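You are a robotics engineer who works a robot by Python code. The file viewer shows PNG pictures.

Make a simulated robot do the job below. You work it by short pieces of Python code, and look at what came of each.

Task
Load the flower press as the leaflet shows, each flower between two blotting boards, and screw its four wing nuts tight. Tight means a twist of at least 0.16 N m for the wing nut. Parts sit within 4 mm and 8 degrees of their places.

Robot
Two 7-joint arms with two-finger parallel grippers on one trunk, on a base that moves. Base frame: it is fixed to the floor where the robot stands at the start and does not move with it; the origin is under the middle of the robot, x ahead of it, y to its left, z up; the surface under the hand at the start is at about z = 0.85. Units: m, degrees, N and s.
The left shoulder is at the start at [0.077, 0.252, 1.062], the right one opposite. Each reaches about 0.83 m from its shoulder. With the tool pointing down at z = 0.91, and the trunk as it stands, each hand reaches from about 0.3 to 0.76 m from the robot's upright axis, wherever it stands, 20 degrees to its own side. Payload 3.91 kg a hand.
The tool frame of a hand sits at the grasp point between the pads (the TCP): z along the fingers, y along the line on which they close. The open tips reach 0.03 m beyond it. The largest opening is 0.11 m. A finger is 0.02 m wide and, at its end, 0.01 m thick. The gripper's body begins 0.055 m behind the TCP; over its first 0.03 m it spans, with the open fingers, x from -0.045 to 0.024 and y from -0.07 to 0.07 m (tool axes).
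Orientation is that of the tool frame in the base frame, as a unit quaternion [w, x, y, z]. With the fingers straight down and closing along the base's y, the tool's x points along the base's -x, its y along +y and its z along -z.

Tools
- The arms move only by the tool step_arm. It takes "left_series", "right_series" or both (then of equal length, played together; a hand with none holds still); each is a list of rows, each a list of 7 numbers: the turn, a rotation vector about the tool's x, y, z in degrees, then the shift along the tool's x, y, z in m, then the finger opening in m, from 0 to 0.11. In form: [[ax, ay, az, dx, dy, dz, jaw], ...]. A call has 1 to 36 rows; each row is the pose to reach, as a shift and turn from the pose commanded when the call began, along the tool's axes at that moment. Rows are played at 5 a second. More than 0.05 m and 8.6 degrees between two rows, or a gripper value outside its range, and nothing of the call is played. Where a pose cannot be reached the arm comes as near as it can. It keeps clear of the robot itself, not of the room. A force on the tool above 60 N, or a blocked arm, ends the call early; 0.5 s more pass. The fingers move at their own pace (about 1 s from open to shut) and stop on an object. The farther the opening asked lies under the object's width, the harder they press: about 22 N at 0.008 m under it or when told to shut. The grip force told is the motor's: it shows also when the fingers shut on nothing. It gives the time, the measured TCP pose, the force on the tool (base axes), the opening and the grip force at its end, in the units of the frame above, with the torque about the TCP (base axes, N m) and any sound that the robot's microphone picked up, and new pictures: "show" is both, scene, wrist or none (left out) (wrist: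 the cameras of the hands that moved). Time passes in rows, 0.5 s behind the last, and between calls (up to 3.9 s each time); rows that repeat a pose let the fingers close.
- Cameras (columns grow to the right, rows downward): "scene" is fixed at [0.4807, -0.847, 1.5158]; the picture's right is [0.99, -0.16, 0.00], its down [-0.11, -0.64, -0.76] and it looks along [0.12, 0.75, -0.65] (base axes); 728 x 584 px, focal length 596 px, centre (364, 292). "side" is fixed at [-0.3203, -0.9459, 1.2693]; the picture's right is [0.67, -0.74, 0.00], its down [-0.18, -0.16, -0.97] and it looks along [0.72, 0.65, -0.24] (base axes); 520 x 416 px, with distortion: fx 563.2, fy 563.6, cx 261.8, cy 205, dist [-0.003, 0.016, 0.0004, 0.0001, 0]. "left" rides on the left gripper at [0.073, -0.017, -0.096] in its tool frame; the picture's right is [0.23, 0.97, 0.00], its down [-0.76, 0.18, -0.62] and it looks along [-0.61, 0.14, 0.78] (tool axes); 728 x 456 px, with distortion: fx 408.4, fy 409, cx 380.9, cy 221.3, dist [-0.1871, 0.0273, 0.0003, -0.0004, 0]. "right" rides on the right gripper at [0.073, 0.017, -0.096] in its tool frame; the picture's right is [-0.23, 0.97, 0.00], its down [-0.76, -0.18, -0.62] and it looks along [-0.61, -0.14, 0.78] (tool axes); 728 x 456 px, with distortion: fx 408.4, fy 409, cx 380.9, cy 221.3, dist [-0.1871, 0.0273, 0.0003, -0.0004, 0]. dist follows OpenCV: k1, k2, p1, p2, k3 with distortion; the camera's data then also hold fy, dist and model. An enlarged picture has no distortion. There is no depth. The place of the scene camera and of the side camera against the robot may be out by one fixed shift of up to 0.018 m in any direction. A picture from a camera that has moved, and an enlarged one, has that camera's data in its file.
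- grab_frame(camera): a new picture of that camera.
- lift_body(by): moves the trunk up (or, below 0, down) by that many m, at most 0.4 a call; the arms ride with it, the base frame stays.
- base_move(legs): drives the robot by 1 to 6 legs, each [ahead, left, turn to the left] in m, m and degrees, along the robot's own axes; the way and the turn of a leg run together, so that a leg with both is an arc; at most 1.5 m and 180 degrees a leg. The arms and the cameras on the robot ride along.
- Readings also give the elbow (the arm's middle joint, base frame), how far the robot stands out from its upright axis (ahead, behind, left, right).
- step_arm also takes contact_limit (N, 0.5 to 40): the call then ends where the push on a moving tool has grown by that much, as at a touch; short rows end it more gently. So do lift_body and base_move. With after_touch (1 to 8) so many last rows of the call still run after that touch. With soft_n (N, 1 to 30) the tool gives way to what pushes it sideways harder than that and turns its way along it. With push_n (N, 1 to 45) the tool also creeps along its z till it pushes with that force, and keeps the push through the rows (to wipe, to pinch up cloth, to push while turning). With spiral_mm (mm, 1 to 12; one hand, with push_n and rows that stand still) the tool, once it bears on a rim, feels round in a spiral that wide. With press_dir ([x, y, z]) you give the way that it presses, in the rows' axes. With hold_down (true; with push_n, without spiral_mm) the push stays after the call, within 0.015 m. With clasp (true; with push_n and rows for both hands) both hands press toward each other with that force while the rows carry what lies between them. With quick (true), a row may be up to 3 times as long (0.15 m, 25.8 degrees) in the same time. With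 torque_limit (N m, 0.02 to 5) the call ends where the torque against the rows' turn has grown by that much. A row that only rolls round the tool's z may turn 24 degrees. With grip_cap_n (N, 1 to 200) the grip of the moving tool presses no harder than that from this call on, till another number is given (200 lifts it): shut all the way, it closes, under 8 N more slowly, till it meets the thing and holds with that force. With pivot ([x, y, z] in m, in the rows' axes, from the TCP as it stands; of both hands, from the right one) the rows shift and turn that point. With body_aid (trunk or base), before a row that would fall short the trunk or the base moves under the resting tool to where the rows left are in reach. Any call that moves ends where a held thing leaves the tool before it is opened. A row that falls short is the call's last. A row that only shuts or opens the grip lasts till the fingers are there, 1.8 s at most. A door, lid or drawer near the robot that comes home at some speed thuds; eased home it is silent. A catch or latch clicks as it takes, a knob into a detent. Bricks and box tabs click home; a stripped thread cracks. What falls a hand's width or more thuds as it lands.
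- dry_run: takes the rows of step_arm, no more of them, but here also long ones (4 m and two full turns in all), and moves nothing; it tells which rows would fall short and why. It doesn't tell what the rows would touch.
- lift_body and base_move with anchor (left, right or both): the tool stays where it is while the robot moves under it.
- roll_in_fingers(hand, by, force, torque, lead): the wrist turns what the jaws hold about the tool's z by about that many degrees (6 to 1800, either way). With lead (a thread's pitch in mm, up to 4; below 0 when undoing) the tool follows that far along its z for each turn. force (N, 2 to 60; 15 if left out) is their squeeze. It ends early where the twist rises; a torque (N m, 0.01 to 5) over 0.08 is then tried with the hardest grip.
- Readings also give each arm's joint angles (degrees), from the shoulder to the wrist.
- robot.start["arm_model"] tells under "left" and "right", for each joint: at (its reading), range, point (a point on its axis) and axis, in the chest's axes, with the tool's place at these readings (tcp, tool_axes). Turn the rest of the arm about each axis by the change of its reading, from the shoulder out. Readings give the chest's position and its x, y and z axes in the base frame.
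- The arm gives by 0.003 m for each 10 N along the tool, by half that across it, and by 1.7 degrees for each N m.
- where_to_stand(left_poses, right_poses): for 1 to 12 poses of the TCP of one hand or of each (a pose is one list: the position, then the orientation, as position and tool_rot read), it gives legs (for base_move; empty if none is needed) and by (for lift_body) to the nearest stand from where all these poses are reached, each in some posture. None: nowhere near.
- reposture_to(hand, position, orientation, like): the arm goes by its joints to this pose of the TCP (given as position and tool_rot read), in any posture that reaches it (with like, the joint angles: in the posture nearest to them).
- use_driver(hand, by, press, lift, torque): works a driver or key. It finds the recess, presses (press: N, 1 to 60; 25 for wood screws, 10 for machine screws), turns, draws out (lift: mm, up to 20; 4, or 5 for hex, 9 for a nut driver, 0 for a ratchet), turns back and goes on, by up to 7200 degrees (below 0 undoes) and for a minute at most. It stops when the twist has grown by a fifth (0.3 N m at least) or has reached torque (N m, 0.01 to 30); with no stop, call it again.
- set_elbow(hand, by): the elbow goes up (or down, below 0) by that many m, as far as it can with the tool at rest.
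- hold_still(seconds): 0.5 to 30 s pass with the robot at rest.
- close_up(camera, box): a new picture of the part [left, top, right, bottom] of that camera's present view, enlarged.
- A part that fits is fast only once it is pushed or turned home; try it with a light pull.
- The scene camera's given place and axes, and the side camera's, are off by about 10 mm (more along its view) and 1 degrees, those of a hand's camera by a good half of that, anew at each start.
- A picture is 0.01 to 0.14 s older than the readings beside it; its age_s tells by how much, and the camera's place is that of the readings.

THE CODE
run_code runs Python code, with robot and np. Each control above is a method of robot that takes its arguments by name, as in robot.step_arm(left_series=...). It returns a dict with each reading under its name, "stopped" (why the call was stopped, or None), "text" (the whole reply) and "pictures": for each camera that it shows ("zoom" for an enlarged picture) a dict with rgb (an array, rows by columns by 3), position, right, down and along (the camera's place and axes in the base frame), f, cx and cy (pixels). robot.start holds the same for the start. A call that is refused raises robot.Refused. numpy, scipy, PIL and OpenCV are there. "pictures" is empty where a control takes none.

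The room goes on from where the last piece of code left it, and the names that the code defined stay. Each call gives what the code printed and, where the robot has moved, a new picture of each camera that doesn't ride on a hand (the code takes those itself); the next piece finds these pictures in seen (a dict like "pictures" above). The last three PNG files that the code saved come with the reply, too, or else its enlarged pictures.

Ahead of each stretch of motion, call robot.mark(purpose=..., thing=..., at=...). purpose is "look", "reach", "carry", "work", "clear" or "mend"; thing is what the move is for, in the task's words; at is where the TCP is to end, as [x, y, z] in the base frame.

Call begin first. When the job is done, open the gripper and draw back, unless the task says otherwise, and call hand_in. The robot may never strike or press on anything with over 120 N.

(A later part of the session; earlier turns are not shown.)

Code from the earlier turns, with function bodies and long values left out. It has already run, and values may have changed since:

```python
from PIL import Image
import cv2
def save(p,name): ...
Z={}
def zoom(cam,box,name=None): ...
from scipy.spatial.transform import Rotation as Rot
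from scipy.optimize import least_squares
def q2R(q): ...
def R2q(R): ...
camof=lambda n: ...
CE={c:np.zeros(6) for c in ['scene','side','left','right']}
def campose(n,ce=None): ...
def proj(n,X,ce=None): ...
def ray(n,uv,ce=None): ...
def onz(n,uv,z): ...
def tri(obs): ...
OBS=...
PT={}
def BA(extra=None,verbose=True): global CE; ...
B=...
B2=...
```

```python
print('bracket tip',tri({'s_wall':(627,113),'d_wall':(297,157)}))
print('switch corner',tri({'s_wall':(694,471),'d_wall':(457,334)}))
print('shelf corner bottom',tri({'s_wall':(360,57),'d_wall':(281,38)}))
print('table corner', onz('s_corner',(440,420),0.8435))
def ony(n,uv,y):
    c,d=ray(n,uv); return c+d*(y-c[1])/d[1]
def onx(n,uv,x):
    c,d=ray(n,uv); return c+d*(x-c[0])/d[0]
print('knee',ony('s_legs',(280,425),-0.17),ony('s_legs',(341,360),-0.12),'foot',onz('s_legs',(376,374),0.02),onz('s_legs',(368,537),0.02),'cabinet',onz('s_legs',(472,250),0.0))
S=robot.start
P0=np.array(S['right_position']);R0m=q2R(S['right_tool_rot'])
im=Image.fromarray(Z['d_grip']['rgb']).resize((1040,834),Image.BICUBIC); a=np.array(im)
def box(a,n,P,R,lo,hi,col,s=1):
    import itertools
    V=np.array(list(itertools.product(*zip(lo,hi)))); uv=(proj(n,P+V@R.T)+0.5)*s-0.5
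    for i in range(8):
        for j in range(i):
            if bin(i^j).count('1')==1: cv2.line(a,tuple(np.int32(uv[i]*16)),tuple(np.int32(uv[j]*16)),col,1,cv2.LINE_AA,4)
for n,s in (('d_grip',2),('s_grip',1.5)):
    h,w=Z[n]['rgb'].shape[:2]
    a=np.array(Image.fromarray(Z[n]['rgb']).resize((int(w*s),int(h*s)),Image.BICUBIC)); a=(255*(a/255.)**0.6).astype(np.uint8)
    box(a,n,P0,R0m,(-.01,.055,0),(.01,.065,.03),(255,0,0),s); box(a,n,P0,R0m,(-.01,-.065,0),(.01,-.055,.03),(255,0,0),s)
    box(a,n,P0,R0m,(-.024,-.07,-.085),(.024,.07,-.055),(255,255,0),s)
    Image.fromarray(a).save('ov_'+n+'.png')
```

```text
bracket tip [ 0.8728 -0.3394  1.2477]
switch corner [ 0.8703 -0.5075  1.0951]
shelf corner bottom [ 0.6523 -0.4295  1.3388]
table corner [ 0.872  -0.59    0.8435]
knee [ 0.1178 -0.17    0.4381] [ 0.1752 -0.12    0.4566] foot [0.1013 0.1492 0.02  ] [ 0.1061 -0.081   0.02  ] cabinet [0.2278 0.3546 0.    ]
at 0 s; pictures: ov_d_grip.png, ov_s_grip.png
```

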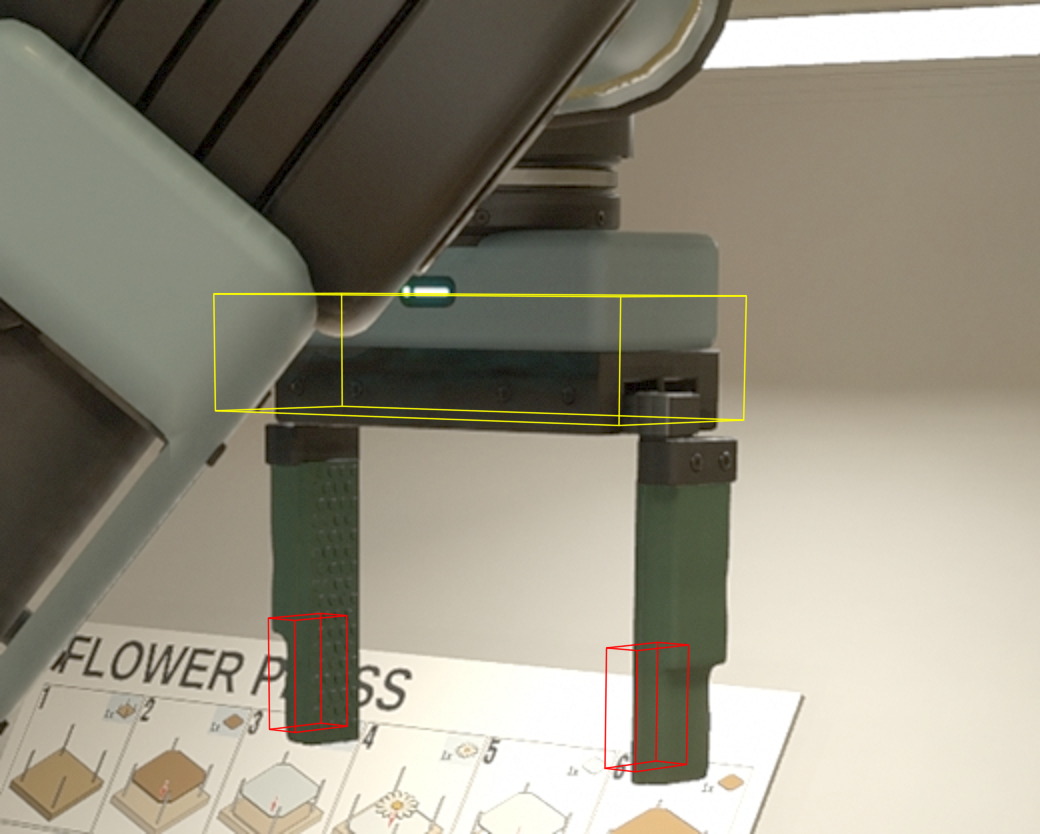

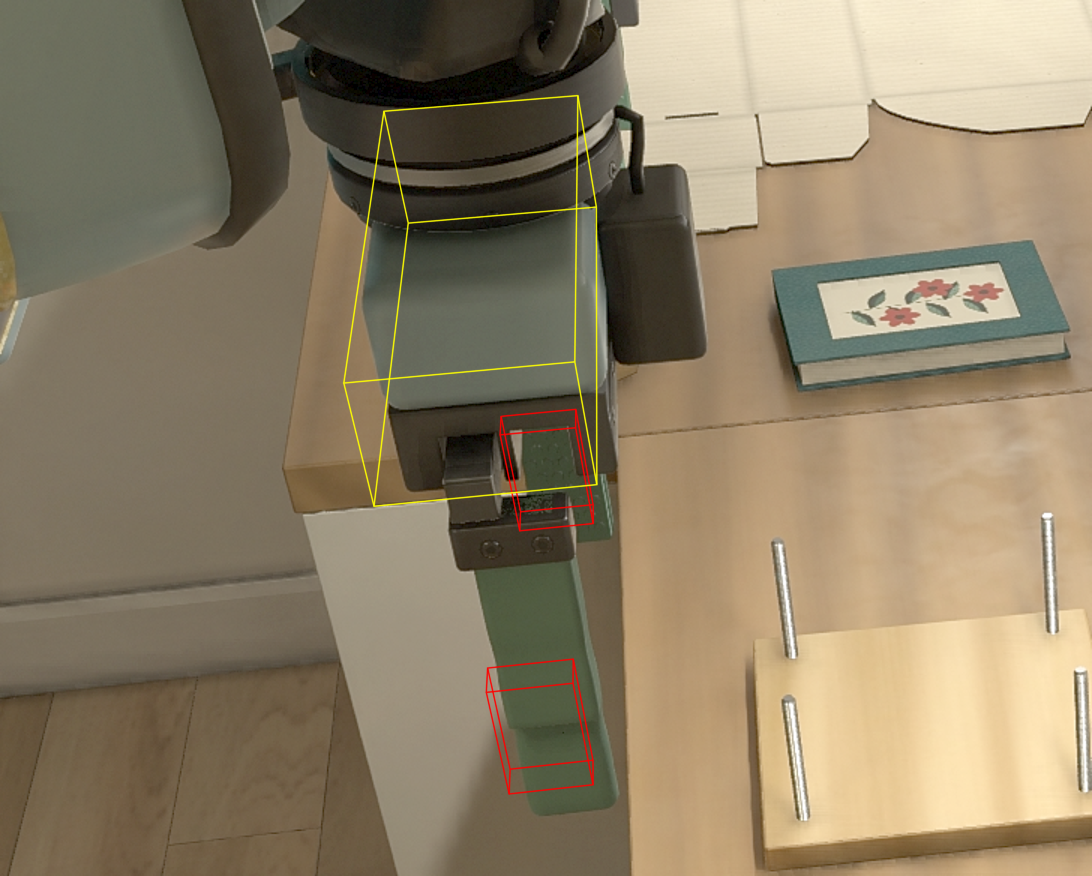

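```python
import time
zoom('right',[170,150,300,280],'r_f1'); zoom('right',[500,90,630,220],'r_f2')
zoom('left',[170,90,300,220],'l_f1'); zoom('left',[500,150,630,280],'l_f2')
zoom('side',[232,75,318,145],'d_f'); zoom('scene',[175,185,295,281],'s_f'); zoom('side',[85,80,171,150],'d_fl2')
PL0=np.array(S['left_position']);RL0=q2R(S['left_tool_rot'])
def ov(n,draw,s=1,g=0.6):
    h,w=Z[n]['rgb'].shape[:2]
    a=np.array(Image.fromarray(Z[n]['rgb']).resize((int(w*s),int(h*s)),Image.BICUBIC)); a=(255*(a/255.)**g).astype(np.uint8)
    draw(a,n,s); return a
def fing(P,R,gap=0.11):
    def d(a,n,s):
        box(a,n,P,R,(-.01,gap/2,0),(.01,gap/2+.01,.03),(255,0,0),s); box(a,n,P,R,(-.01,-gap/2-.01,0),(.01,-gap/2,.03),(255,0,0),s)
    return d
Image.fromarray(np.vstack([np.hstack([ov('r_f1',fing(P0,R0m)),ov('r_f2',fing(P0,R0m))]),np.hstack([ov('l_f1',fing(PL0,RL0)),ov('l_f2',fing(PL0,RL0))])])).save('o1.png')
Image.fromarray(np.hstack([ov('d_f',fing(P0,R0m)),ov('d_fl2',fing(PL0,RL0))])).save('o2.png')
Image.fromarray(ov('s_f',fing(P0,R0m))).save('o3.png')
print([Z[n]['rgb'].shape for n in ['r_f1','r_f2','l_f1','l_f2','d_f','s_f']])
```

```text
[(453, 728, 3), (453, 728, 3), (453, 728, 3), (453, 728, 3), (417, 520, 3), (584, 728, 3)]
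at 0 s; pictures: o1.png, o2.png, o3.png
```

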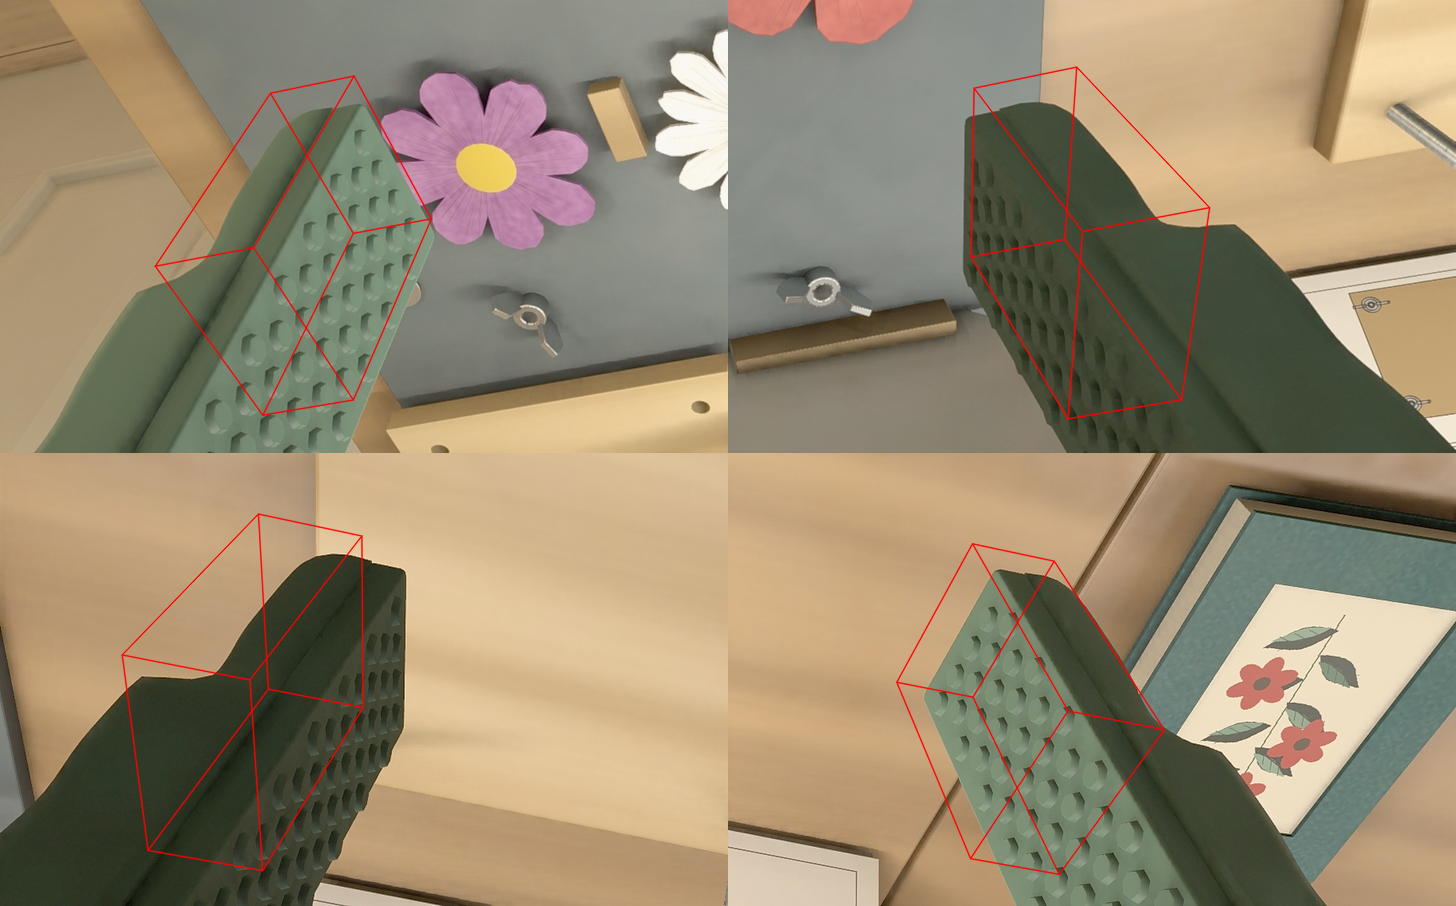

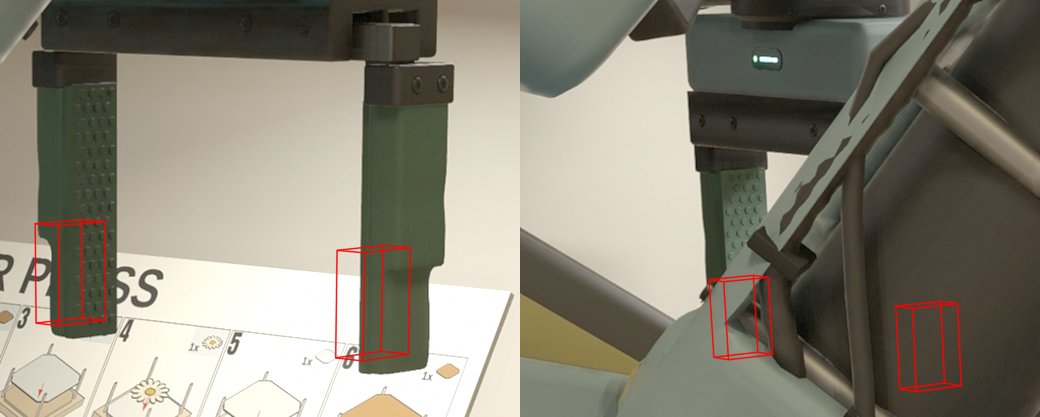

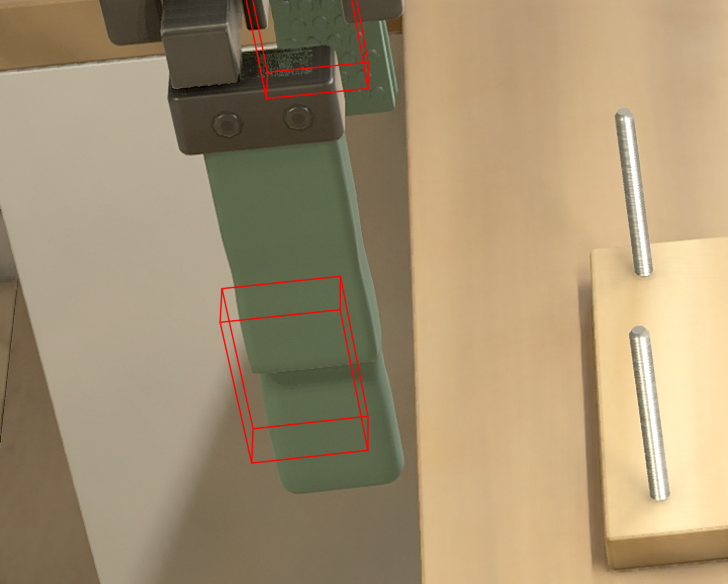

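```python
FOBS=[('r_f1',P0,R0m,(1,-1),(362,105)),('r_f1',P0,R0m,(-1,-1),(433,232)),('r_f2',P0,R0m,(1,1),(237,118)),('r_f2',P0,R0m,(-1,1),(237,268)),
('l_f1',PL0,RL0,(1,-1),(405,116)),('l_f1',PL0,RL0,(-1,-1),(404,274)),('l_f2',PL0,RL0,(1,1),(269,116)),('l_f2',PL0,RL0,(-1,1),(197,246)),
('d_f',P0,R0m,(-1,1),(116,333)),('d_f',P0,R0m,(1,1),(75,337)),('d_f',P0,R0m,(1,-1),(360,371)),('s_f',P0,R0m,(-1,1),(396,110))]
def extra(P,ce,a=0.0092,g=0.055,zt=0.03):
    r=[]
    for n,p,R,(sx,sy),uv in FOBS:
        r+=list((proj(n,p+R@np.array([sx*a,sy*g,zt]),ce)-uv)/(3.0 if n[0] in 'lr' else 1.5))
    r+=list((proj('s_f',P0+R0m@np.array([0,-0.0635,0.029]),ce)-(343,487))/4)
    return r
BA(extra,verbose=False)
for c in CE: print(c,CE[c][:3],np.degrees(CE[c][3:]))
print(np.round(extra(PT,CE),1))
for k in PT: print(k,PT[k],{n:tuple(np.round(proj(n,PT[k])-uv,1).tolist()) for n,uv in OBS[k].items()})
```

```text
scene [-0.0137 -0.0103  0.0013] [-0.6905 -0.2996  0.6968]
side [-0.0143 -0.0006  0.0276] [-0.2566 -0.3331 -0.2138]
left [-0.0022 -0.0025 -0.0021] [ 0.1517 -0.9805 -0.1715]
right [-0.0001 -0.0015 -0.0019] [-0.063  -0.1542 -0.1769]
[ 0.3 -0.5 -0.  -0.1 -0.1  0.2 -0.7  0.6  0.2  0.8  0.2 -0.9 -0.3  0.7  0.3 -1.1  1.1 -0.8 -0.2  0.2 -0.6  0.2 -0.9  0.   0.8 -1.6]
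At [0.4582 0.0051 0.9247] {'s_base': (-0.1, 0.4), 'd_base': (-0.4, -1.1), 'l_base': (-0.1, -0.7), 'r_a': (-0.0, 0.5)}
Bt [0.5731 0.0028 0.9248] {'s_base': (0.3, 0.8), 'd_base': (-0.6, -0.2), 'r_a': (1.0, 0.7)}
Ct [0.5755 0.118  0.9248] {'s_base': (0.5, 1.4), 'd_base': (-0.2, -1.6), 'l_base': (0.1, 0.2)}
Dt [0.4605 0.1207 0.9248] {'s_base': (-0.3, 0.1), 'l_base': (-0.6, 0.2)}
Ab [0.458  0.0051 0.8658] {'s_base': (0.7, -0.9), 'd_base': (0.4, 2.6), 'l_base': (0.1, 0.5), 'r_a': (-0.4, -2.1)}
Bb [0.5732 0.0029 0.8659] {'s_base': (0.4, -0.2), 'd_base': (-0.1, 0.9), 'r_a': (-0.8, -1.5)}
Cb [0.5757 0.1179 0.866 ] {'s_base': (0.0, -0.4), 'd_base': (0.4, 0.9), 'l_base': (2.6, -0.7), 'r_a': (-0.9, -1.0)}
Db [0.4605 0.1205 0.8658] {'s_base': (-0.0, 0.4), 'l_base': (1.2, 0.4)}
cA [ 0.4424 -0.0115  0.8653] {'s_base': (0.4, -0.6), 'd_base': (-0.3, -0.0), 'l_base': (-2.2, -0.9), 'r_a': (1.7, 0.9)}
cB [ 0.5888 -0.0139  0.8655] {'s_base': (-0.7, -0.6), 'd_base': (0.4, -0.2), 'r_a': (-0.6, 1.2)}
cC [0.5915 0.1326 0.8656] {'s_base': (-0.2, -0.0), 'l_base': (-0.2, 0.4)}
cD [0.4447 0.136  0.8655] {'s_base': (-0.6, -0.3), 'l_base': (-0.5, 0.8)}
cAb [ 0.442  -0.0115  0.8537] {'s_base': (0.3, 0.1), 'd_base': (-0.4, 0.3)}
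cBb [ 0.589  -0.0137  0.8535] {'s_base': (-0.3, -0.3), 'd_base': (0.6, -0.2)}
red [ 0.4694 -0.1738  0.87  ] {'s_red': (0.0, -0.1), 'r_a': (0.4, -0.2), 'r_b': (0.2, -0.9), 'd_red': (1.3, -0.0)}
daisy [ 0.5808 -0.3495  0.87  ] {'s_red': (0.0, -0.1), 's_fl': (-0.1, 0.4), 'r_a': (0.5, 0.5), 'r_b': (-0.3, -0.0), 'd_fl': (-0.3, -0.7), 'd_rack': (-0.0, 0.5)}
purple [ 0.5765 -0.4529  0.8697] {'s_fl': (0.1, -0.3), 'r_b': (-0.4, -0.1), 'd_fl': (0.4, 0.1), 'd_rack': (-0.4, 0.3)}
w1 [ 0.567  -0.234   0.8614] {'s_red': (0.2, 0.6), 'r_a': (-0.0, -0.1), 'r_b': (0.6, -0.5), 'd_red': (0.0, -0.7)}
w2 [ 0.495  -0.2927  0.8614] {'s_red': (-0.1, 0.2), 'r_a': (0.2, 0.3), 'r_b': (0.2, -0.3), 'd_red': (0.0, -0.2)}
w3 [ 0.6292 -0.5156  0.8614] {'s_fl': (-0.0, 0.0), 'd_fl': (0.0, -0.1)}
w4 [ 0.4278 -0.4719  0.8614] {'scene': (0.3, 0.1), 'r_b': (0.1, -0.3), 'd_fl': (0.1, -0.1)}
m1 [ 0.4021 -0.1106  0.86  ] {'s_red': (-0.1, 0.0), 'r_a': (0.1, 0.1)}
hD [ 0.7022 -0.4104  0.8793] {'s_lid': (0.1, 0.3), 'd_fl': (-0.8, 0.0), 'r_b': (-0.1, 0.5)}
hC [ 0.8172 -0.4098  0.8793] {'s_lid': (-0.1, -0.0), 'd_fl': (0.2, -0.3)}
hB [ 0.818  -0.5247  0.8792] {'s_lid': (-0.2, -0.2), 'd_fl': (0.3, 0.2), 'r_b': (-0.5, 1.4)}
hA [ 0.7025 -0.5256  0.8794] {'s_lid': (0.1, 0.3), 'd_fl': (-0.9, 0.7), 'r_b': (0.2, 0.6)}
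at 0 s; pictures: none, as the robot has not moved
```

```python
AM=S['arm_model']
def fk(side,q,chest=None,full=False):
    m=AM[side]; R=np.eye(3); t=np.zeros(3); pts=[]
    for i in range(7):
        p=np.array(m['point'][i]); a=np.array(m['axis'][i]); a=a/np.linalg.norm(a)
        pts.append(R@p+t)
        Ri=Rot.from_rotvec(a*np.radians(q[i]-m['at'][i])).as_matrix()
        t=t+R@(p-Ri@p); R=R@Ri
    P=R@np.array(m['tcp'])+t; Rt=R@np.array(m['tool_axes']).T
    cp,cR=chest
    if full: return cp+cR@P,cR@Rt,[cp+cR@p for p in pts]
    return cp+cR@P,cR@Rt
def chest_of(r): return np.array(r['chest position']),np.array(r['chest axes']).T
CH0=chest_of(S)
print(fk('right',S['right_joint angles'],CH0,True))
def ik(side,P,R,q0,chest,w=0.002):
    lim=np.array(AM[side]['range']); q0=np.clip(q0,lim[:,0]+1,lim[:,1]-1); mid=lim.mean(1); half=(lim[:,1]-lim[:,0])/2
    def res(q):
        p,r=fk(side,q,chest)
        return np.concatenate([(p-P)*1000,np.degrees(Rot.from_matrix(R.T@r).as_rotvec())*3,w*(q-q0),0.3*((q-mid)/half)**5])
    s=least_squares(res,q0,bounds=(lim[:,0],lim[:,1])); r=res(s.x)
    return s.x,np.linalg.norm(r[:3]),np.linalg.norm(r[3:6])/3
def Rx(a): return Rot.from_euler('x',a,degrees=True).as_matrix()
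def Ry(a): return Rot.from_euler('y',a,degrees=True).as_matrix()
def Rz(a): return Rot.from_euler('z',a,degrees=True).as_matrix()
RD=np.diag([-1.,1,-1])
def down(yaw): return Rz(yaw)@RD
def side_pose(t,yaw=0): return Rz(yaw)@Rx(90-t)@RD
for bx,by in [(0.14,0.0),(0.14,-0.1),(0.1,0.05)]:
    ch=(CH0[0]+[bx,by,0],CH0[1]); print('base',bx,by)
    for nm,P,R in [('B1+',(0.71,-0.315,1.0),down(90)),('B1-',(0.71,-0.315,1.0),down(-90)),('W1+',(0.625,-0.18,1.0),down(90)),('W5+',(0.79,-0.18,1.0),down(90)),('B3+',(0.79,-0.315,1.0),down(90)),
       ('B4t',(0.822,-0.315,1.0),Ry(-19)@down(90)),('place',(0.52,-0.01,0.915),side_pose(20)),('place35',(0.52,-0.02,0.92),side_pose(35)),('flw',(0.52,0.06,0.9),down(0)),('purple',(0.58,-0.455,0.89),down(0))]:
        q,e,er=ik('right',np.array(P),R,S['right_joint angles'],ch); print(nm,np.round(q),round(e,1),round(er,1),'elbow',fk('right',q,ch,True)[2][3])
```

```text
(array([ 0.4096, -0.2722,  1.1704]), array([[-1.0001,  0.0007,  0.0011],
       [ 0.0006,  1.    ,  0.0003],
       [-0.0011,  0.0003, -1.0001]]), [array([ 0.0767, -0.182 ,  1.0618]), array([ 0.0767, -0.252 ,  1.0618]), array([ 0.0953, -0.3169,  1.1354]), array([ 0.1634, -0.4528,  1.3144]), array([ 0.2495, -0.4057,  1.3449]), array([ 0.4094, -0.2722,  1.3604]), array([ 0.4095, -0.2722,  1.3054])])
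base 0.14 0.0
B1+ [-25. 136.  62.  85. 113. -88. -56.] 0.0 0.0 elbow [ 0.4406 -0.4657  1.1876]
B1- [-23. 137.  58.  85. 115. -86. 124.] 0.0 0.0 elbow [ 0.4387 -0.4621  1.1967]
W1+ [-27. 141.  73. 106. 113. -87. -27.] 0.0 0.0 elbow [ 0.4592 -0.4403  1.1935]
W5+ [-45. 147.  90.  77.  98. -89. -46.] 27.9 10.3 elbow [ 0.5047 -0.4081  1.1277]
B3+ [-39. 147.  78.  57. 104. -96. -67.] 0.0 0.0 elbow [ 0.4988 -0.4087  1.1483]
B4t [-35. 142.  71.  70.  99. -75. -60.] 0.0 0.0 elbow [ 0.4771 -0.4367  1.1604]
place [-54. 132.  68. 131. 130.  -7.  38.] 0.0 0.0 elbow [ 0.4622 -0.4785  1.0685]
place35 [-39. 137.  62. 132. 105. -16.  74.] 0.0 0.0 elbow [ 0.4672 -0.4613  1.1334]
flw [-56. 147.  90. 128.  89. -64.  95.] 77.2 25.7 elbow [ 0.512  -0.4081  1.071 ]
purple [  5. 111.  17. 110. 104. -73.  26.] 0.0 0.0 elbow [ 0.3015 -0.5589  1.1631]
base 0.14 -0.1
B1+ [-33. 145.  74.  86. 110. -91. -43.] 0.0 0.0 elbow [ 0.4812 -0.5217  1.1753]
B1- [-31. 145.  72.  86. 112. -89. 137.] 0.0 0.0 elbow [ 0.4793 -0.5199  1.1823]
W1+ [-40. 147.  90. 107. 106. -87. -16.] 20.4 7.5 elbow [ 0.4983 -0.5081  1.1511]
W5+ [-45. 147.  90.  87.  98. -76. -35.] 59.9 21.5 elbow [ 0.5054 -0.5081  1.1247]
B3+ [-45. 147.  90.  72.  98. -93. -50.] 18.8 6.9 elbow [ 0.5047 -0.5081  1.1277]
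B4t [-46. 147.  90.  75.  85. -82. -48.] 7.1 2.6 elbow [ 0.5055 -0.5081  1.1239]
place [-58. 147.  71. 125. 164.   3.   5.] 19.2 5.3 elbow [ 0.5111 -0.5094  1.049 ]
place35 [-66. 147.  90. 127.  76. -32.  97.] 17.8 3.4 elbow [ 0.5093 -0.5081  1.0209]
flw [-61. 147.  90. 128.  83. -51.  96.] 138.7 39.4 elbow [ 0.5118 -0.5081  1.047 ]
purple [ -8. 119.  32. 119. 105. -69.  44.] 0.0 0.0 elbow [ 0.3499 -0.6343  1.1809]
base 0.1 0.05
B1+ [-29. 138.  62.  70. 112. -90. -68.] 0.0 0.0 elbow [ 0.4154 -0.4059  1.1762]
B1- [-28. 138.  59.  70. 114. -89. 112.] 0.0 0.0 elbow [ 0.4144 -0.4037  1.182 ]
W1+ [-26. 138.  69.  98. 113. -88. -39.] 0.0 0.0 elbow [ 0.4108 -0.4022  1.1912]
W5+ [-46. 147.  90.  67.  96. -89. -56.] 30.4 11.2 elbow [ 0.4656 -0.3581  1.1237]
B3+ [-46. 147.  90.  46.  92. -98. -77.] 11.5 4.2 elbow [ 0.4656 -0.3581  1.1234]
B4t [-40. 146.  74.  50. 100. -77. -75.] 0.0 0.0 elbow [ 0.4574 -0.3635  1.1442]
place [-57. 125.  74. 124. 149. -20.  16.] 0.0 0.0 elbow [ 0.3906 -0.4586  1.0549]
place35 [-40. 129.  63. 126. 130. -24.  43.] 0.0 0.0 elbow [ 0.3988 -0.4451  1.1182]
flw [-55. 147.  90. 122.  91. -72.  89.] 52.4 18.4 elbow [ 0.4717 -0.3581  1.078 ]
purple [ -5. 114.  23.  95. 108. -73.  15.] 0.0 0.0 elbow [ 0.2859 -0.5017  1.1611]
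at 0 s; pictures: none, as the robot has not moved
```

```python
rng=np.random.default_rng(0)
def allik(side,P,R,ch,n=14):
    lim=np.array(AM[side]['range']); out=[]
    for i in range(n):
        q0=rng.uniform(lim[:,0],lim[:,1]); q,e,er=ik(side,np.array(P),R,q0,ch,w=0.0002)
        if e<1 and er<0.5 and not any(np.abs(q-o).max()<15 for o in out): out.append(q)
    return out
for bx,by in [(0.14,0.0)]:
    ch=(CH0[0]+[bx,by,0],CH0[1]); print('base',bx,by)
    for nm,P,R in [('B1+',(0.71,-0.315,1.0),down(90)),('W5+',(0.79,-0.18,1.0),down(90)),('place',(0.52,-0.01,0.915),side_pose(20)),('flw',(0.52,0.06,0.9),down(0))]:
        for q in allik('right',P,R,ch): print(nm,np.round(q),'elbow',fk('right',q,ch,True)[2][3])
```

```text
base 0.14 0.0
B1+ [ 145.   47. -102.   85.  -75.   96.  127.] elbow [ 0.4492 -0.4751  1.1502]
B1+ [ 165.  -23.  135.   85. -132.  -74. -129.] elbow [ 0.4639 -0.1414  1.2575]
B1+ [-27. 135.  64.  85. -68.  89. 125.] elbow [ 0.4418 -0.4676  1.1822]
B1+ [ 144.   47. -101.   85.  104.  -97.  -53.] elbow [ 0.4498 -0.4755  1.1474]
W5+ [157. -23. 147.  56.  40.  80.  78.] elbow [ 0.4869 -0.137   1.2212]
W5+ [ 140.   20. -102.   57.  107.  -95.  -54.] elbow [ 0.5259 -0.3362  1.1565]
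W5+ [ 142.   19. -105.   57.  -70.   93.  126.] elbow [ 0.5244 -0.3348  1.1622]
place [ -40.  138.   53.  131. -121.   -8.  -67.] elbow [ 0.473  -0.4568  1.1251]
place [ 68.  38. -45. 131.  85. -52.  66.] elbow [ 0.3945 -0.4382  0.8488]
place [ 139.   43. -126.  131. -126.   -7.  -63.] elbow [ 0.4722 -0.4591  1.1206]
place [ -55.  132.   69.  131.  -54.    7. -138.] elbow [ 0.4615 -0.4794  1.0649]
flw [133.   4. -95. 105.  99. -83. 100.] elbow [ 0.5452 -0.2459  1.1226]
flw [134.   4. -96. 105. -80.  82. -80.] elbow [ 0.5446 -0.2456  1.1256]
at 0 s; pictures: none, as the robot has not moved
```

```python
from scipy.spatial.transform import Slerp
LAST=dict(S); CMD={}
CAMT={}
for sd,sg in (('left',-1),('right',1)):
    a=np.radians(13.13)*sg; b=np.radians(38.56)
    al=np.array([-np.sin(b)*np.cos(a),-np.sin(b)*np.sin(a),np.cos(b)]); ri=np.array([-np.sin(a),np.cos(a),0]); dn=np.cross(al,ri)
    CAMT[sd]=(np.array([0.073,0.017*sg,-0.096]),np.array([ri,dn,al]).T)
def tool_from_pic(sd,p):
    Rc=np.array([p['right'],p['down'],p['along']]).T; u,s,vt=np.linalg.svd(Rc); Rc=u@vt
    R=Rc@CAMT[sd][1].T; return np.array(p['position'])-R@CAMT[sd][0],R
def meas(sd):
    p=robot.grab_frame(camera=sd)['pictures'][sd]; return tool_from_pic(sd,p)
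def rd(sd,r=None):
    r=r or LAST; return np.array(r[sd+'_position']),q2R(r[sd+'_tool_rot'])
def sync(sd,jaw=None):
    P,R=meas(sd); CMD[sd]=[P,R,CMD[sd][2] if jaw is None else jaw]
sync('left',0.11); sync('right',0.11); print(CMD)
def ang(Ra,Rb): return np.degrees(Rot.from_matrix(Ra.T@Rb).magnitude())
def path(start,wps,v=0.035,w=7.0,blend=True,ease=True):
    """poses through the waypoints (P,R,jaw), corners rounded, start and end eased"""
    K=[start]+[[np.array(a,float),b,c] for a,b,c in wps]
    d=[max(np.linalg.norm(K[i+1][0]-K[i][0])/v,ang(K[i][1],K[i+1][1])/w,abs(K[i+1][2]-K[i][2])/0.025,1e-3) for i in range(len(K)-1)]
    s=np.concatenate([[0],np.cumsum(d)]); L=s[-1]
    sl=Slerp(s,Rot.from_matrix([k[1] for k in K])); PP=np.array([k[0] for k in K]); JJ=np.array([k[2] for k in K])
    n=max(1,int(np.ceil(L+(1.0 if ease and L>1 else 0)-1e-6)))
    wt=np.ones(n)
    if ease and n>2: wt[0]=0.55; wt[-1]=0.45
    u=np.cumsum(wt)/wt.sum()*L; out=[]
    for x in u:
        x=min(x,L); h=min(0.5,x,L-x) if blend else 0
        xs=np.clip(x+np.linspace(-h,h,5),0,L)
        out.append([np.array([np.interp(xs,s,PP[:,j]).mean() for j in range(3)]),sl(x).as_matrix(),float(np.interp(x,s,JJ))])
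    return out
def rows_of(sd,poses,base=None):
    P,R,_=base or CMD[sd]
    return [[*map(float,np.degrees(Rot.from_matrix(R.T@r).as_rotvec())),*map(float,R.T@(p-P)),float(np.clip(j,0,0.11))] for p,r,j in poses]
def brief(r,sds=('left','right')):
    print('t',r['time'],'stopped:',r['stopped'])
    for sd in sds: print(' ',sd,r[sd+'_position'],r[sd+'_tool_rot'],'F',r[sd+'_contact_force'],'M',r[sd+'_moment'],'gap',r[sd+'_finger_gap'],r[sd+'_finger_force'],'q',r[sd+'_joint angles'],'el',r[sd+'_elbow'])
    ex=[l for l in r['text'].split('\n') if not l.startswith(('left_','right_','time','trunk travel','robot x','stands out','chest '))]
    if ex: print('  ',ex)
def play(right=None,left=None,quiet=False,**kw):
    global LAST
    D={k:v for k,v in (('right',right),('left',left)) if v is not None}
    n=max(len(v) for v in D.values())
    for k in D: D[k]=list(D[k])+[D[k][-1]]*(n-len(D[k]))
    for i0 in range(0,n,36):
        r=robot.step_arm(**{k+'_series':rows_of(k,v[i0:i0+36]) for k,v in D.items()},**kw); LAST=r
        if r['stopped']:
            for k in D: sync(k,D[k][min(i0+35,n-1)][2])
            break
        for k,v in D.items(): CMD[k]=list(v[i0:i0+36][-1])
    if not quiet or r['stopped']: brief(r,tuple(D))
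    return r
def dry(right=None,left=None):
    D={k:v for k,v in (('right',right),('left',left)) if v is not None}
    r=robot.dry_run(**{k+'_series':rows_of(k,v) for k,v in D.items()}); print(r['text']); return r
def mark(p,t,at): robot.mark(purpose=p,thing=t,at=[float(x) for x in at])
# first poses
Pr=np.array([0.44,-0.33,1.04]); qg,e,er=ik('right',Pr,down(90),np.array([140,50,-100,115,100,-80,-30.]),CH0); print(np.round(qg),e,er)
for u in np.linspace(0,1,6):
    q=(1-u)*np.array(S['right_joint angles'])+u*qg; p,R,pts=fk('right',q,CH0,True); print(p,R[:,2],pts[3],pts[5])
RLv=Rx(-28)@down(-95); PLv=np.array([0.36,0.245,1.02])
c=PLv+[0.13,0,0]+RLv@CAMT['left'][0]; Rc=RLv@CAMT['left'][1]; v=(np.array([0.52,0.063,0.87])-c)@Rc; print(c,408*v[:2]/v[2]+[381,221])
pl=path(CMD['left'],[(PLv,RLv,0.11)]); print(len(pl)); dry(left=pl)
print(ik('left',PLv,RLv,S['left_joint angles'],CH0))
```

```text
{'left': [array([0.4129, 0.127 , 1.1144]), array([[-1.    ,  0.0001, -0.0004],
       [ 0.0001,  1.    , -0.0006],
       [ 0.0004, -0.0006, -1.    ]]), 0.11], 'right': [array([ 0.4106, -0.2715,  1.1704]), array([[-1.    , -0.0001,  0.0005],
       [-0.0001,  1.    ,  0.0002],
       [-0.0005,  0.0002, -1.    ]]), 0.11]}
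[ 150.   64.  -93.  112.  110. -105.  -40.] 0.0003106412911023466 0.00015273358633974987
[ 0.4096 -0.2722  1.1704] [ 0.0011  0.0003 -1.0001] [ 0.1634 -0.4528  1.3144] [ 0.4094 -0.2722  1.3604]
[ 0.3671 -0.4182  1.17  ] [ 0.1226  0.1052 -0.9869] [ 0.0639 -0.5222  1.258 ] [ 0.3438 -0.4382  1.3575]
[ 0.3447 -0.4803  1.1046] [ 0.1515  0.2859 -0.9463] [ 0.0347 -0.5681  1.1615] [ 0.3159 -0.5346  1.2844]
[ 0.3725 -0.4548  1.0408] [ 0.0824  0.4041 -0.9111] [ 0.0815 -0.5852  1.0852] [ 0.3569 -0.5316  1.2139]
[ 0.4147 -0.3846  1.0215] [-0.0142  0.3211 -0.947 ] [ 0.1661 -0.5736  1.0759] [ 0.4174 -0.4457  1.2014]
[ 0.44 -0.33  1.04] [ 0.      0.     -1.0001] [ 0.2304 -0.5381  1.1403] [ 0.44 -0.33  1.23]
[0.4794 0.3556 1.0699] [400.6768 146.6837]
16
every row is in reach
(array([124.3464,  75.0043, -65.7724, 131.0098, 122.292 , -84.7219, -34.0371]), np.float64(0.00024134977678124972), np.float64(7.909721166030019e-05))
at 0 s; pictures: scene, side
```

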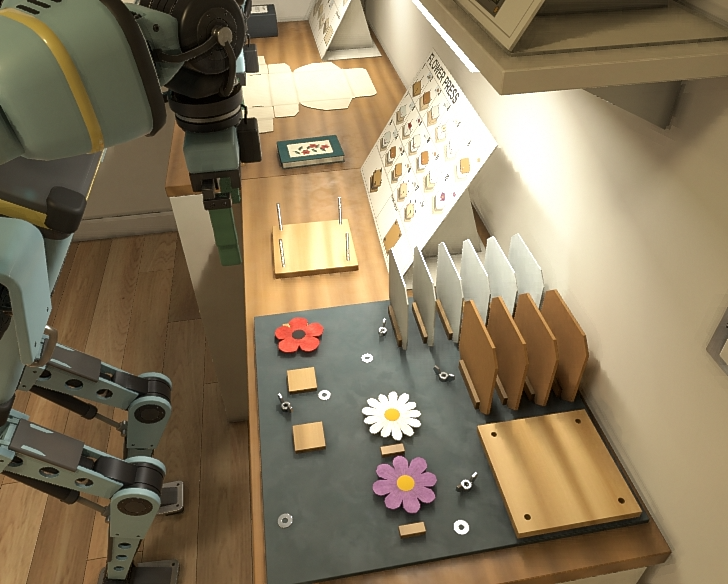

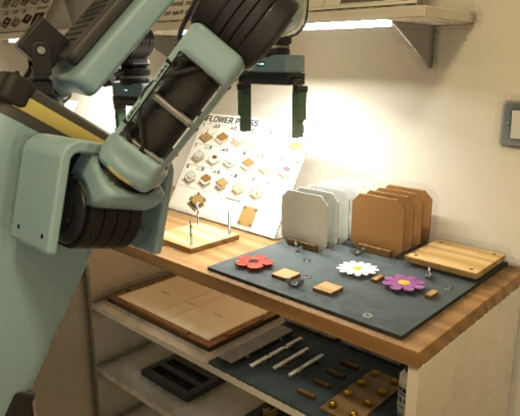

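```python
zoom('scene',[385,75,500,175],'s_lf1'); zoom('scene',[365,115,480,225],'s_lf2'); zoom('side',[195,125,305,205],'d_lf'); zoom('side',[220,125,306,195],'d_lf2')
tr=tri({'scene':(497,148),'side':(311,124)})
Z['s_leaf']=zoom('scene',[350,40,510,290])
TL=tri({'s_leaf':(373,19),'side':(198.5,111.5)}); BR=onz('d_red',(213,77),PT['cAb'][2]+0.002); BL=onz('s_leaf',(203,302),PT['cAb'][2]+0.002)
print(tr,TL,BR,BL)
ex=BR-BL; ey=tr-BR
def rect(n,u0,u1,v0,v1,sc=5000):
    W=int((u1-u0)*np.linalg.norm(ex)*sc);H=int((v1-v0)*np.linalg.norm(ey)*sc)
    U,V=np.meshgrid(np.linspace(u0,u1,W),np.linspace(v1,v0,H))
    X=BL+U.reshape(-1,1)*ex+V.reshape(-1,1)*ey; uv=proj(n,X).reshape(H,W,2).astype(np.float32)
    return cv2.remap(np.asarray(Z[n]['rgb']),uv[...,0],uv[...,1],cv2.INTER_CUBIC)
Image.fromarray(rect('s_leaf',0,1,0,1,3000)).save('a.png')
Image.fromarray(rect('s_lf2',0,1,0.25,0.92,4000)).save('b.png')
Image.fromarray(rect('d_lf',0,1,0.25,0.92,4000)).save('c.png')
```

```text
[ 0.7901 -0.0697  1.1079] [0.8075 0.3667 1.1087] [ 0.6362 -0.0828  0.8557] [0.6521 0.338  0.8557]
at 0 s; pictures: a.png, b.png, c.png
```

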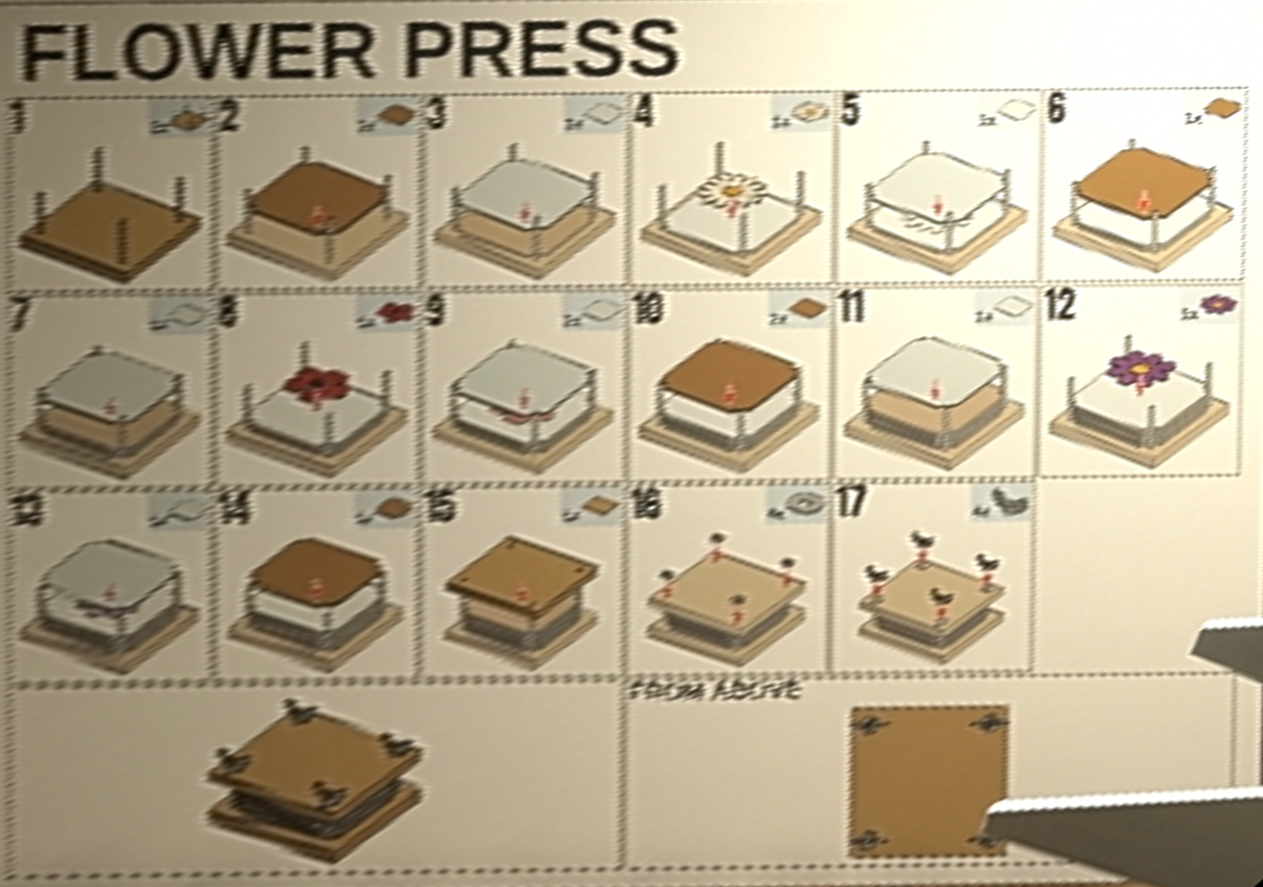

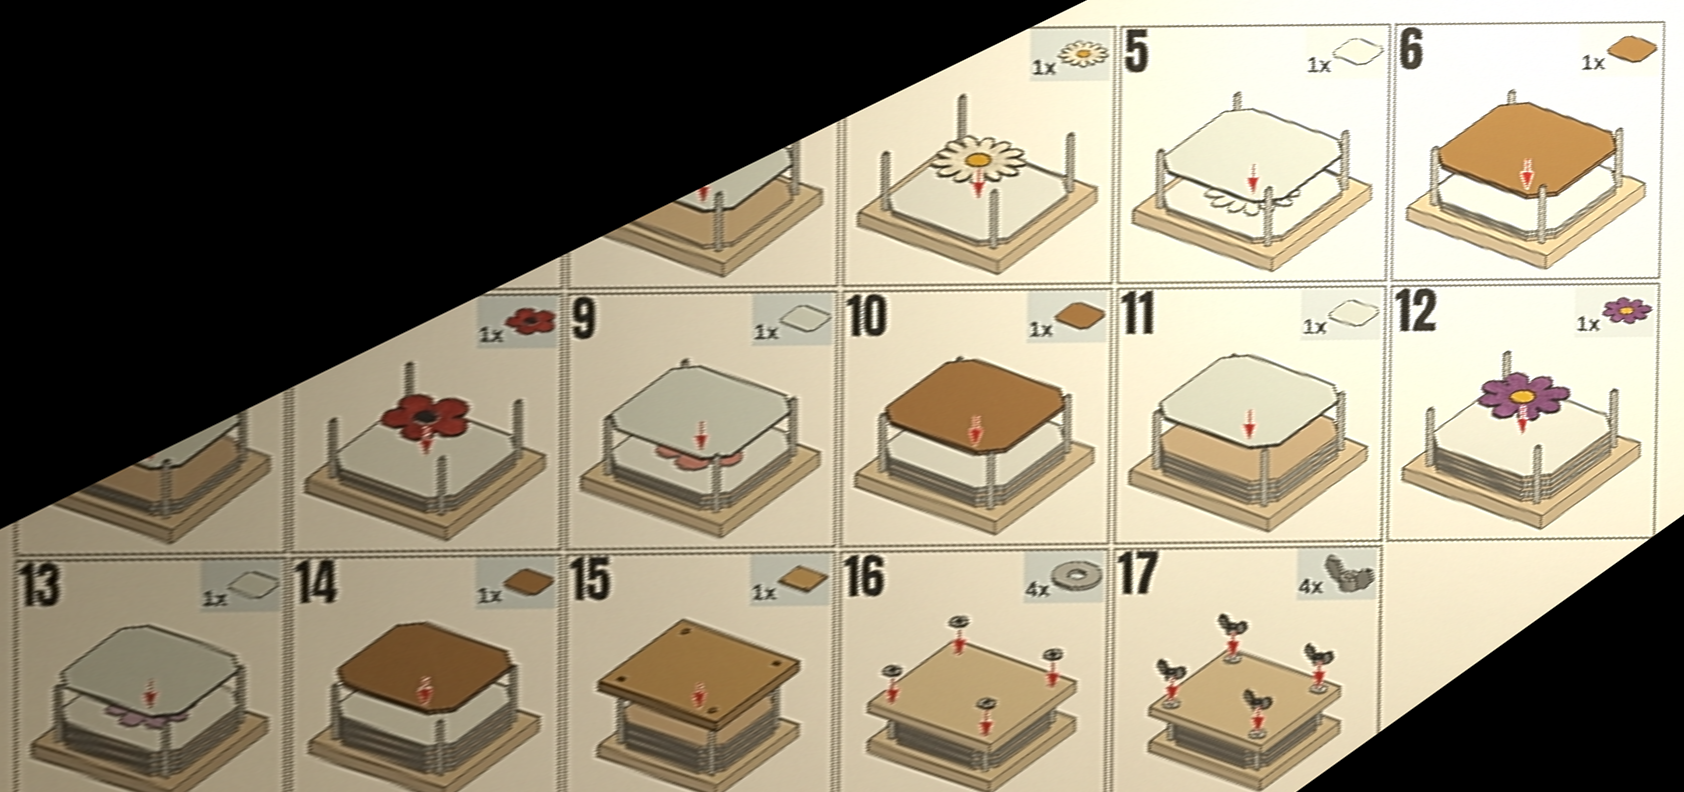

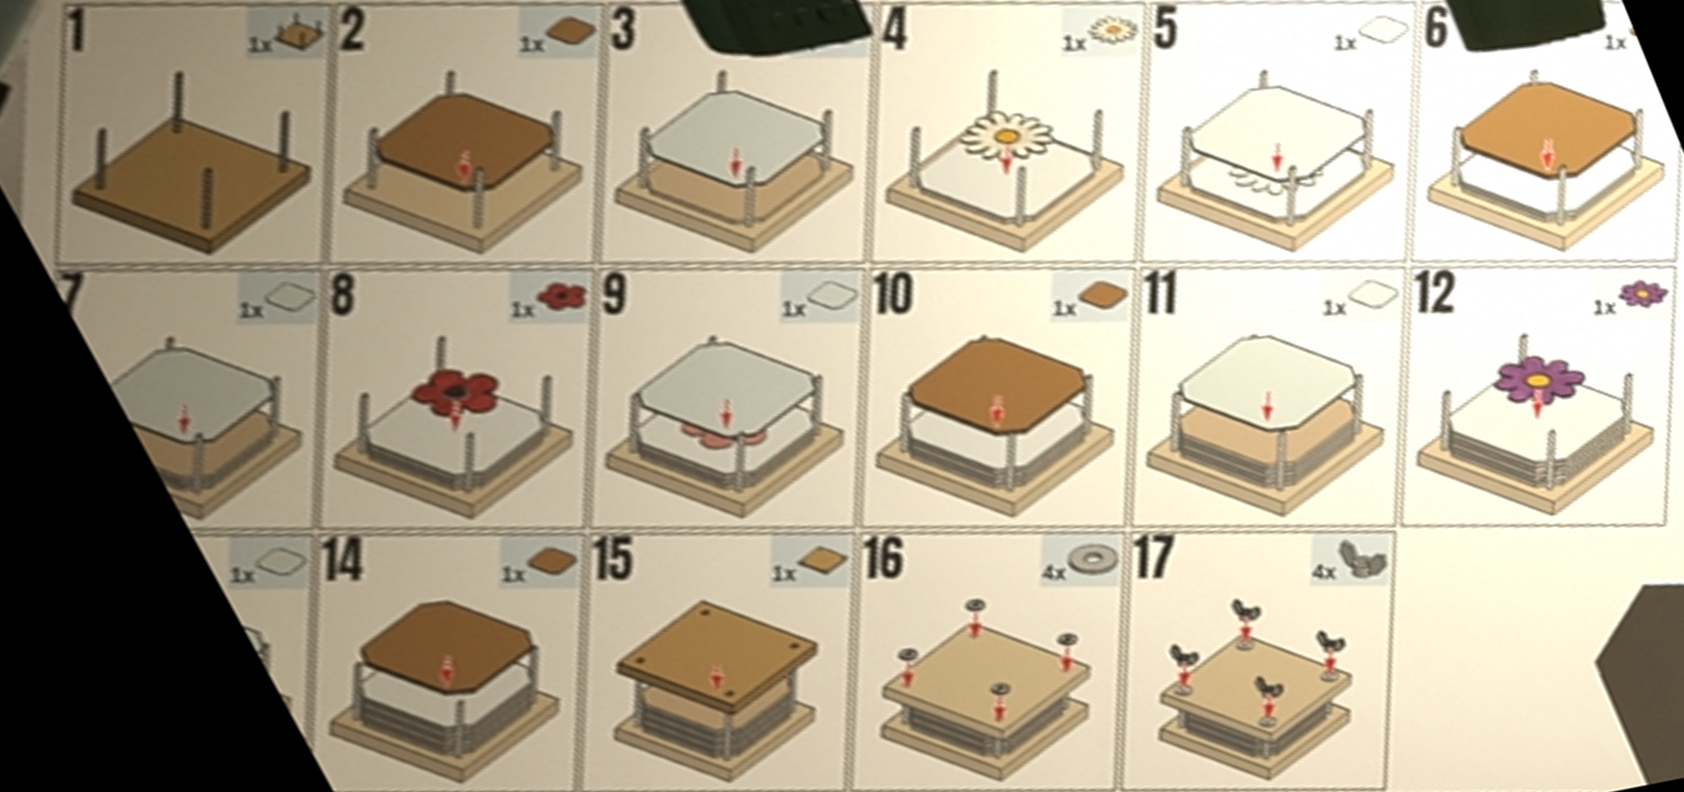

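```python
zoom('scene',[265,380,365,460],'s_n1'); zoom('scene',[355,305,455,385],'s_n2'); zoom('scene',[420,465,520,545],'s_n3'); zoom('scene',[255,480,355,560],'s_w4')
zoom('scene',[260,300,360,380],'s_redz'); zoom('scene',[345,378,445,458],'s_daisyz'); zoom('scene',[355,443,455,523],'s_purz')
zoom('side',[260,235,346,305],'d_n1'); zoom('side',[325,235,411,305],'d_n2'); zoom('side',[385,250,471,320],'d_n3')
mark('clear','left hand off the press, to its side',PLv)
play(left=pl)
mark('reach','first brown card',Pr)
r=robot.reposture_to(hand='right',position=Pr.tolist(),orientation=R2q(down(90)),like=qg.tolist()); LAST=r; brief(r); sync('right')
print(CMD['right']); print(meas('left'),CMD['left'])
def grab(cam,name):
    p=robot.grab_frame(camera=cam)['pictures'][cam]; Z[name]=p; save(p,name+'.png'); return p
grab('right','r_1'); grab('left','l_1');
```

```text
t 3.6 stopped: None
  left [0.3605, 0.2456, 1.0191] [0.181, 0.715, 0.656, -0.161] F [-0.1, 0.1, -1.0] M [-0.01, 0.03, -0.01] gap 0.1101 0.1 q [115.0, 74.2, -56.1, 131.5, 120.6, -86.5, -32.8] el [0.1907, 0.5648, 1.0668]
   ["left joints allow a turn about the tool's z of: [140.0, -210.0]"]
t 8.9 stopped: None
  left [0.3606, 0.2452, 1.0193] [0.18, 0.714, 0.657, -0.161] F [0.4, -0.2, 0.8] M [0.02, 0.0, 0.0] gap 0.1101 0.1 q [116.5, 73.9, -56.5, 131.2, 121.2, -86.9, -32.3] el [0.1949, 0.5692, 1.0658]
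  right [0.4399, -0.3289, 1.0399] [0.0, -0.706, 0.708, -0.001] F [0.3, 0.0, 0.2] M [-0.04, -0.01, 0.01] gap 0.1101 0.0 q [145.2, 64.0, -87.2, 112.1, 108.6, -107.4, -38.7] el [0.2365, -0.5393, 1.1281]
[array([ 0.4399, -0.3303,  1.0398]), array([[-0.0008, -1.    ,  0.0012],
       [-1.    ,  0.0008,  0.0009],
       [-0.0009, -0.0012, -1.    ]]), 0.11]
(array([0.36  , 0.2448, 1.0192]), array([[ 0.0862,  0.9963,  0.005 ],
       [ 0.8794, -0.0737, -0.4703],
       [-0.4682,  0.0449, -0.8825]])) [array([0.36 , 0.245, 1.02 ]), array([[ 0.0872,  0.9962, -0.    ],
       [ 0.8796, -0.077 , -0.4695],
       [-0.4677,  0.0409, -0.8829]]), 0.11]
at 9 s; pictures: scene, side, d_n3.png, r_1.png, l_1.png
```

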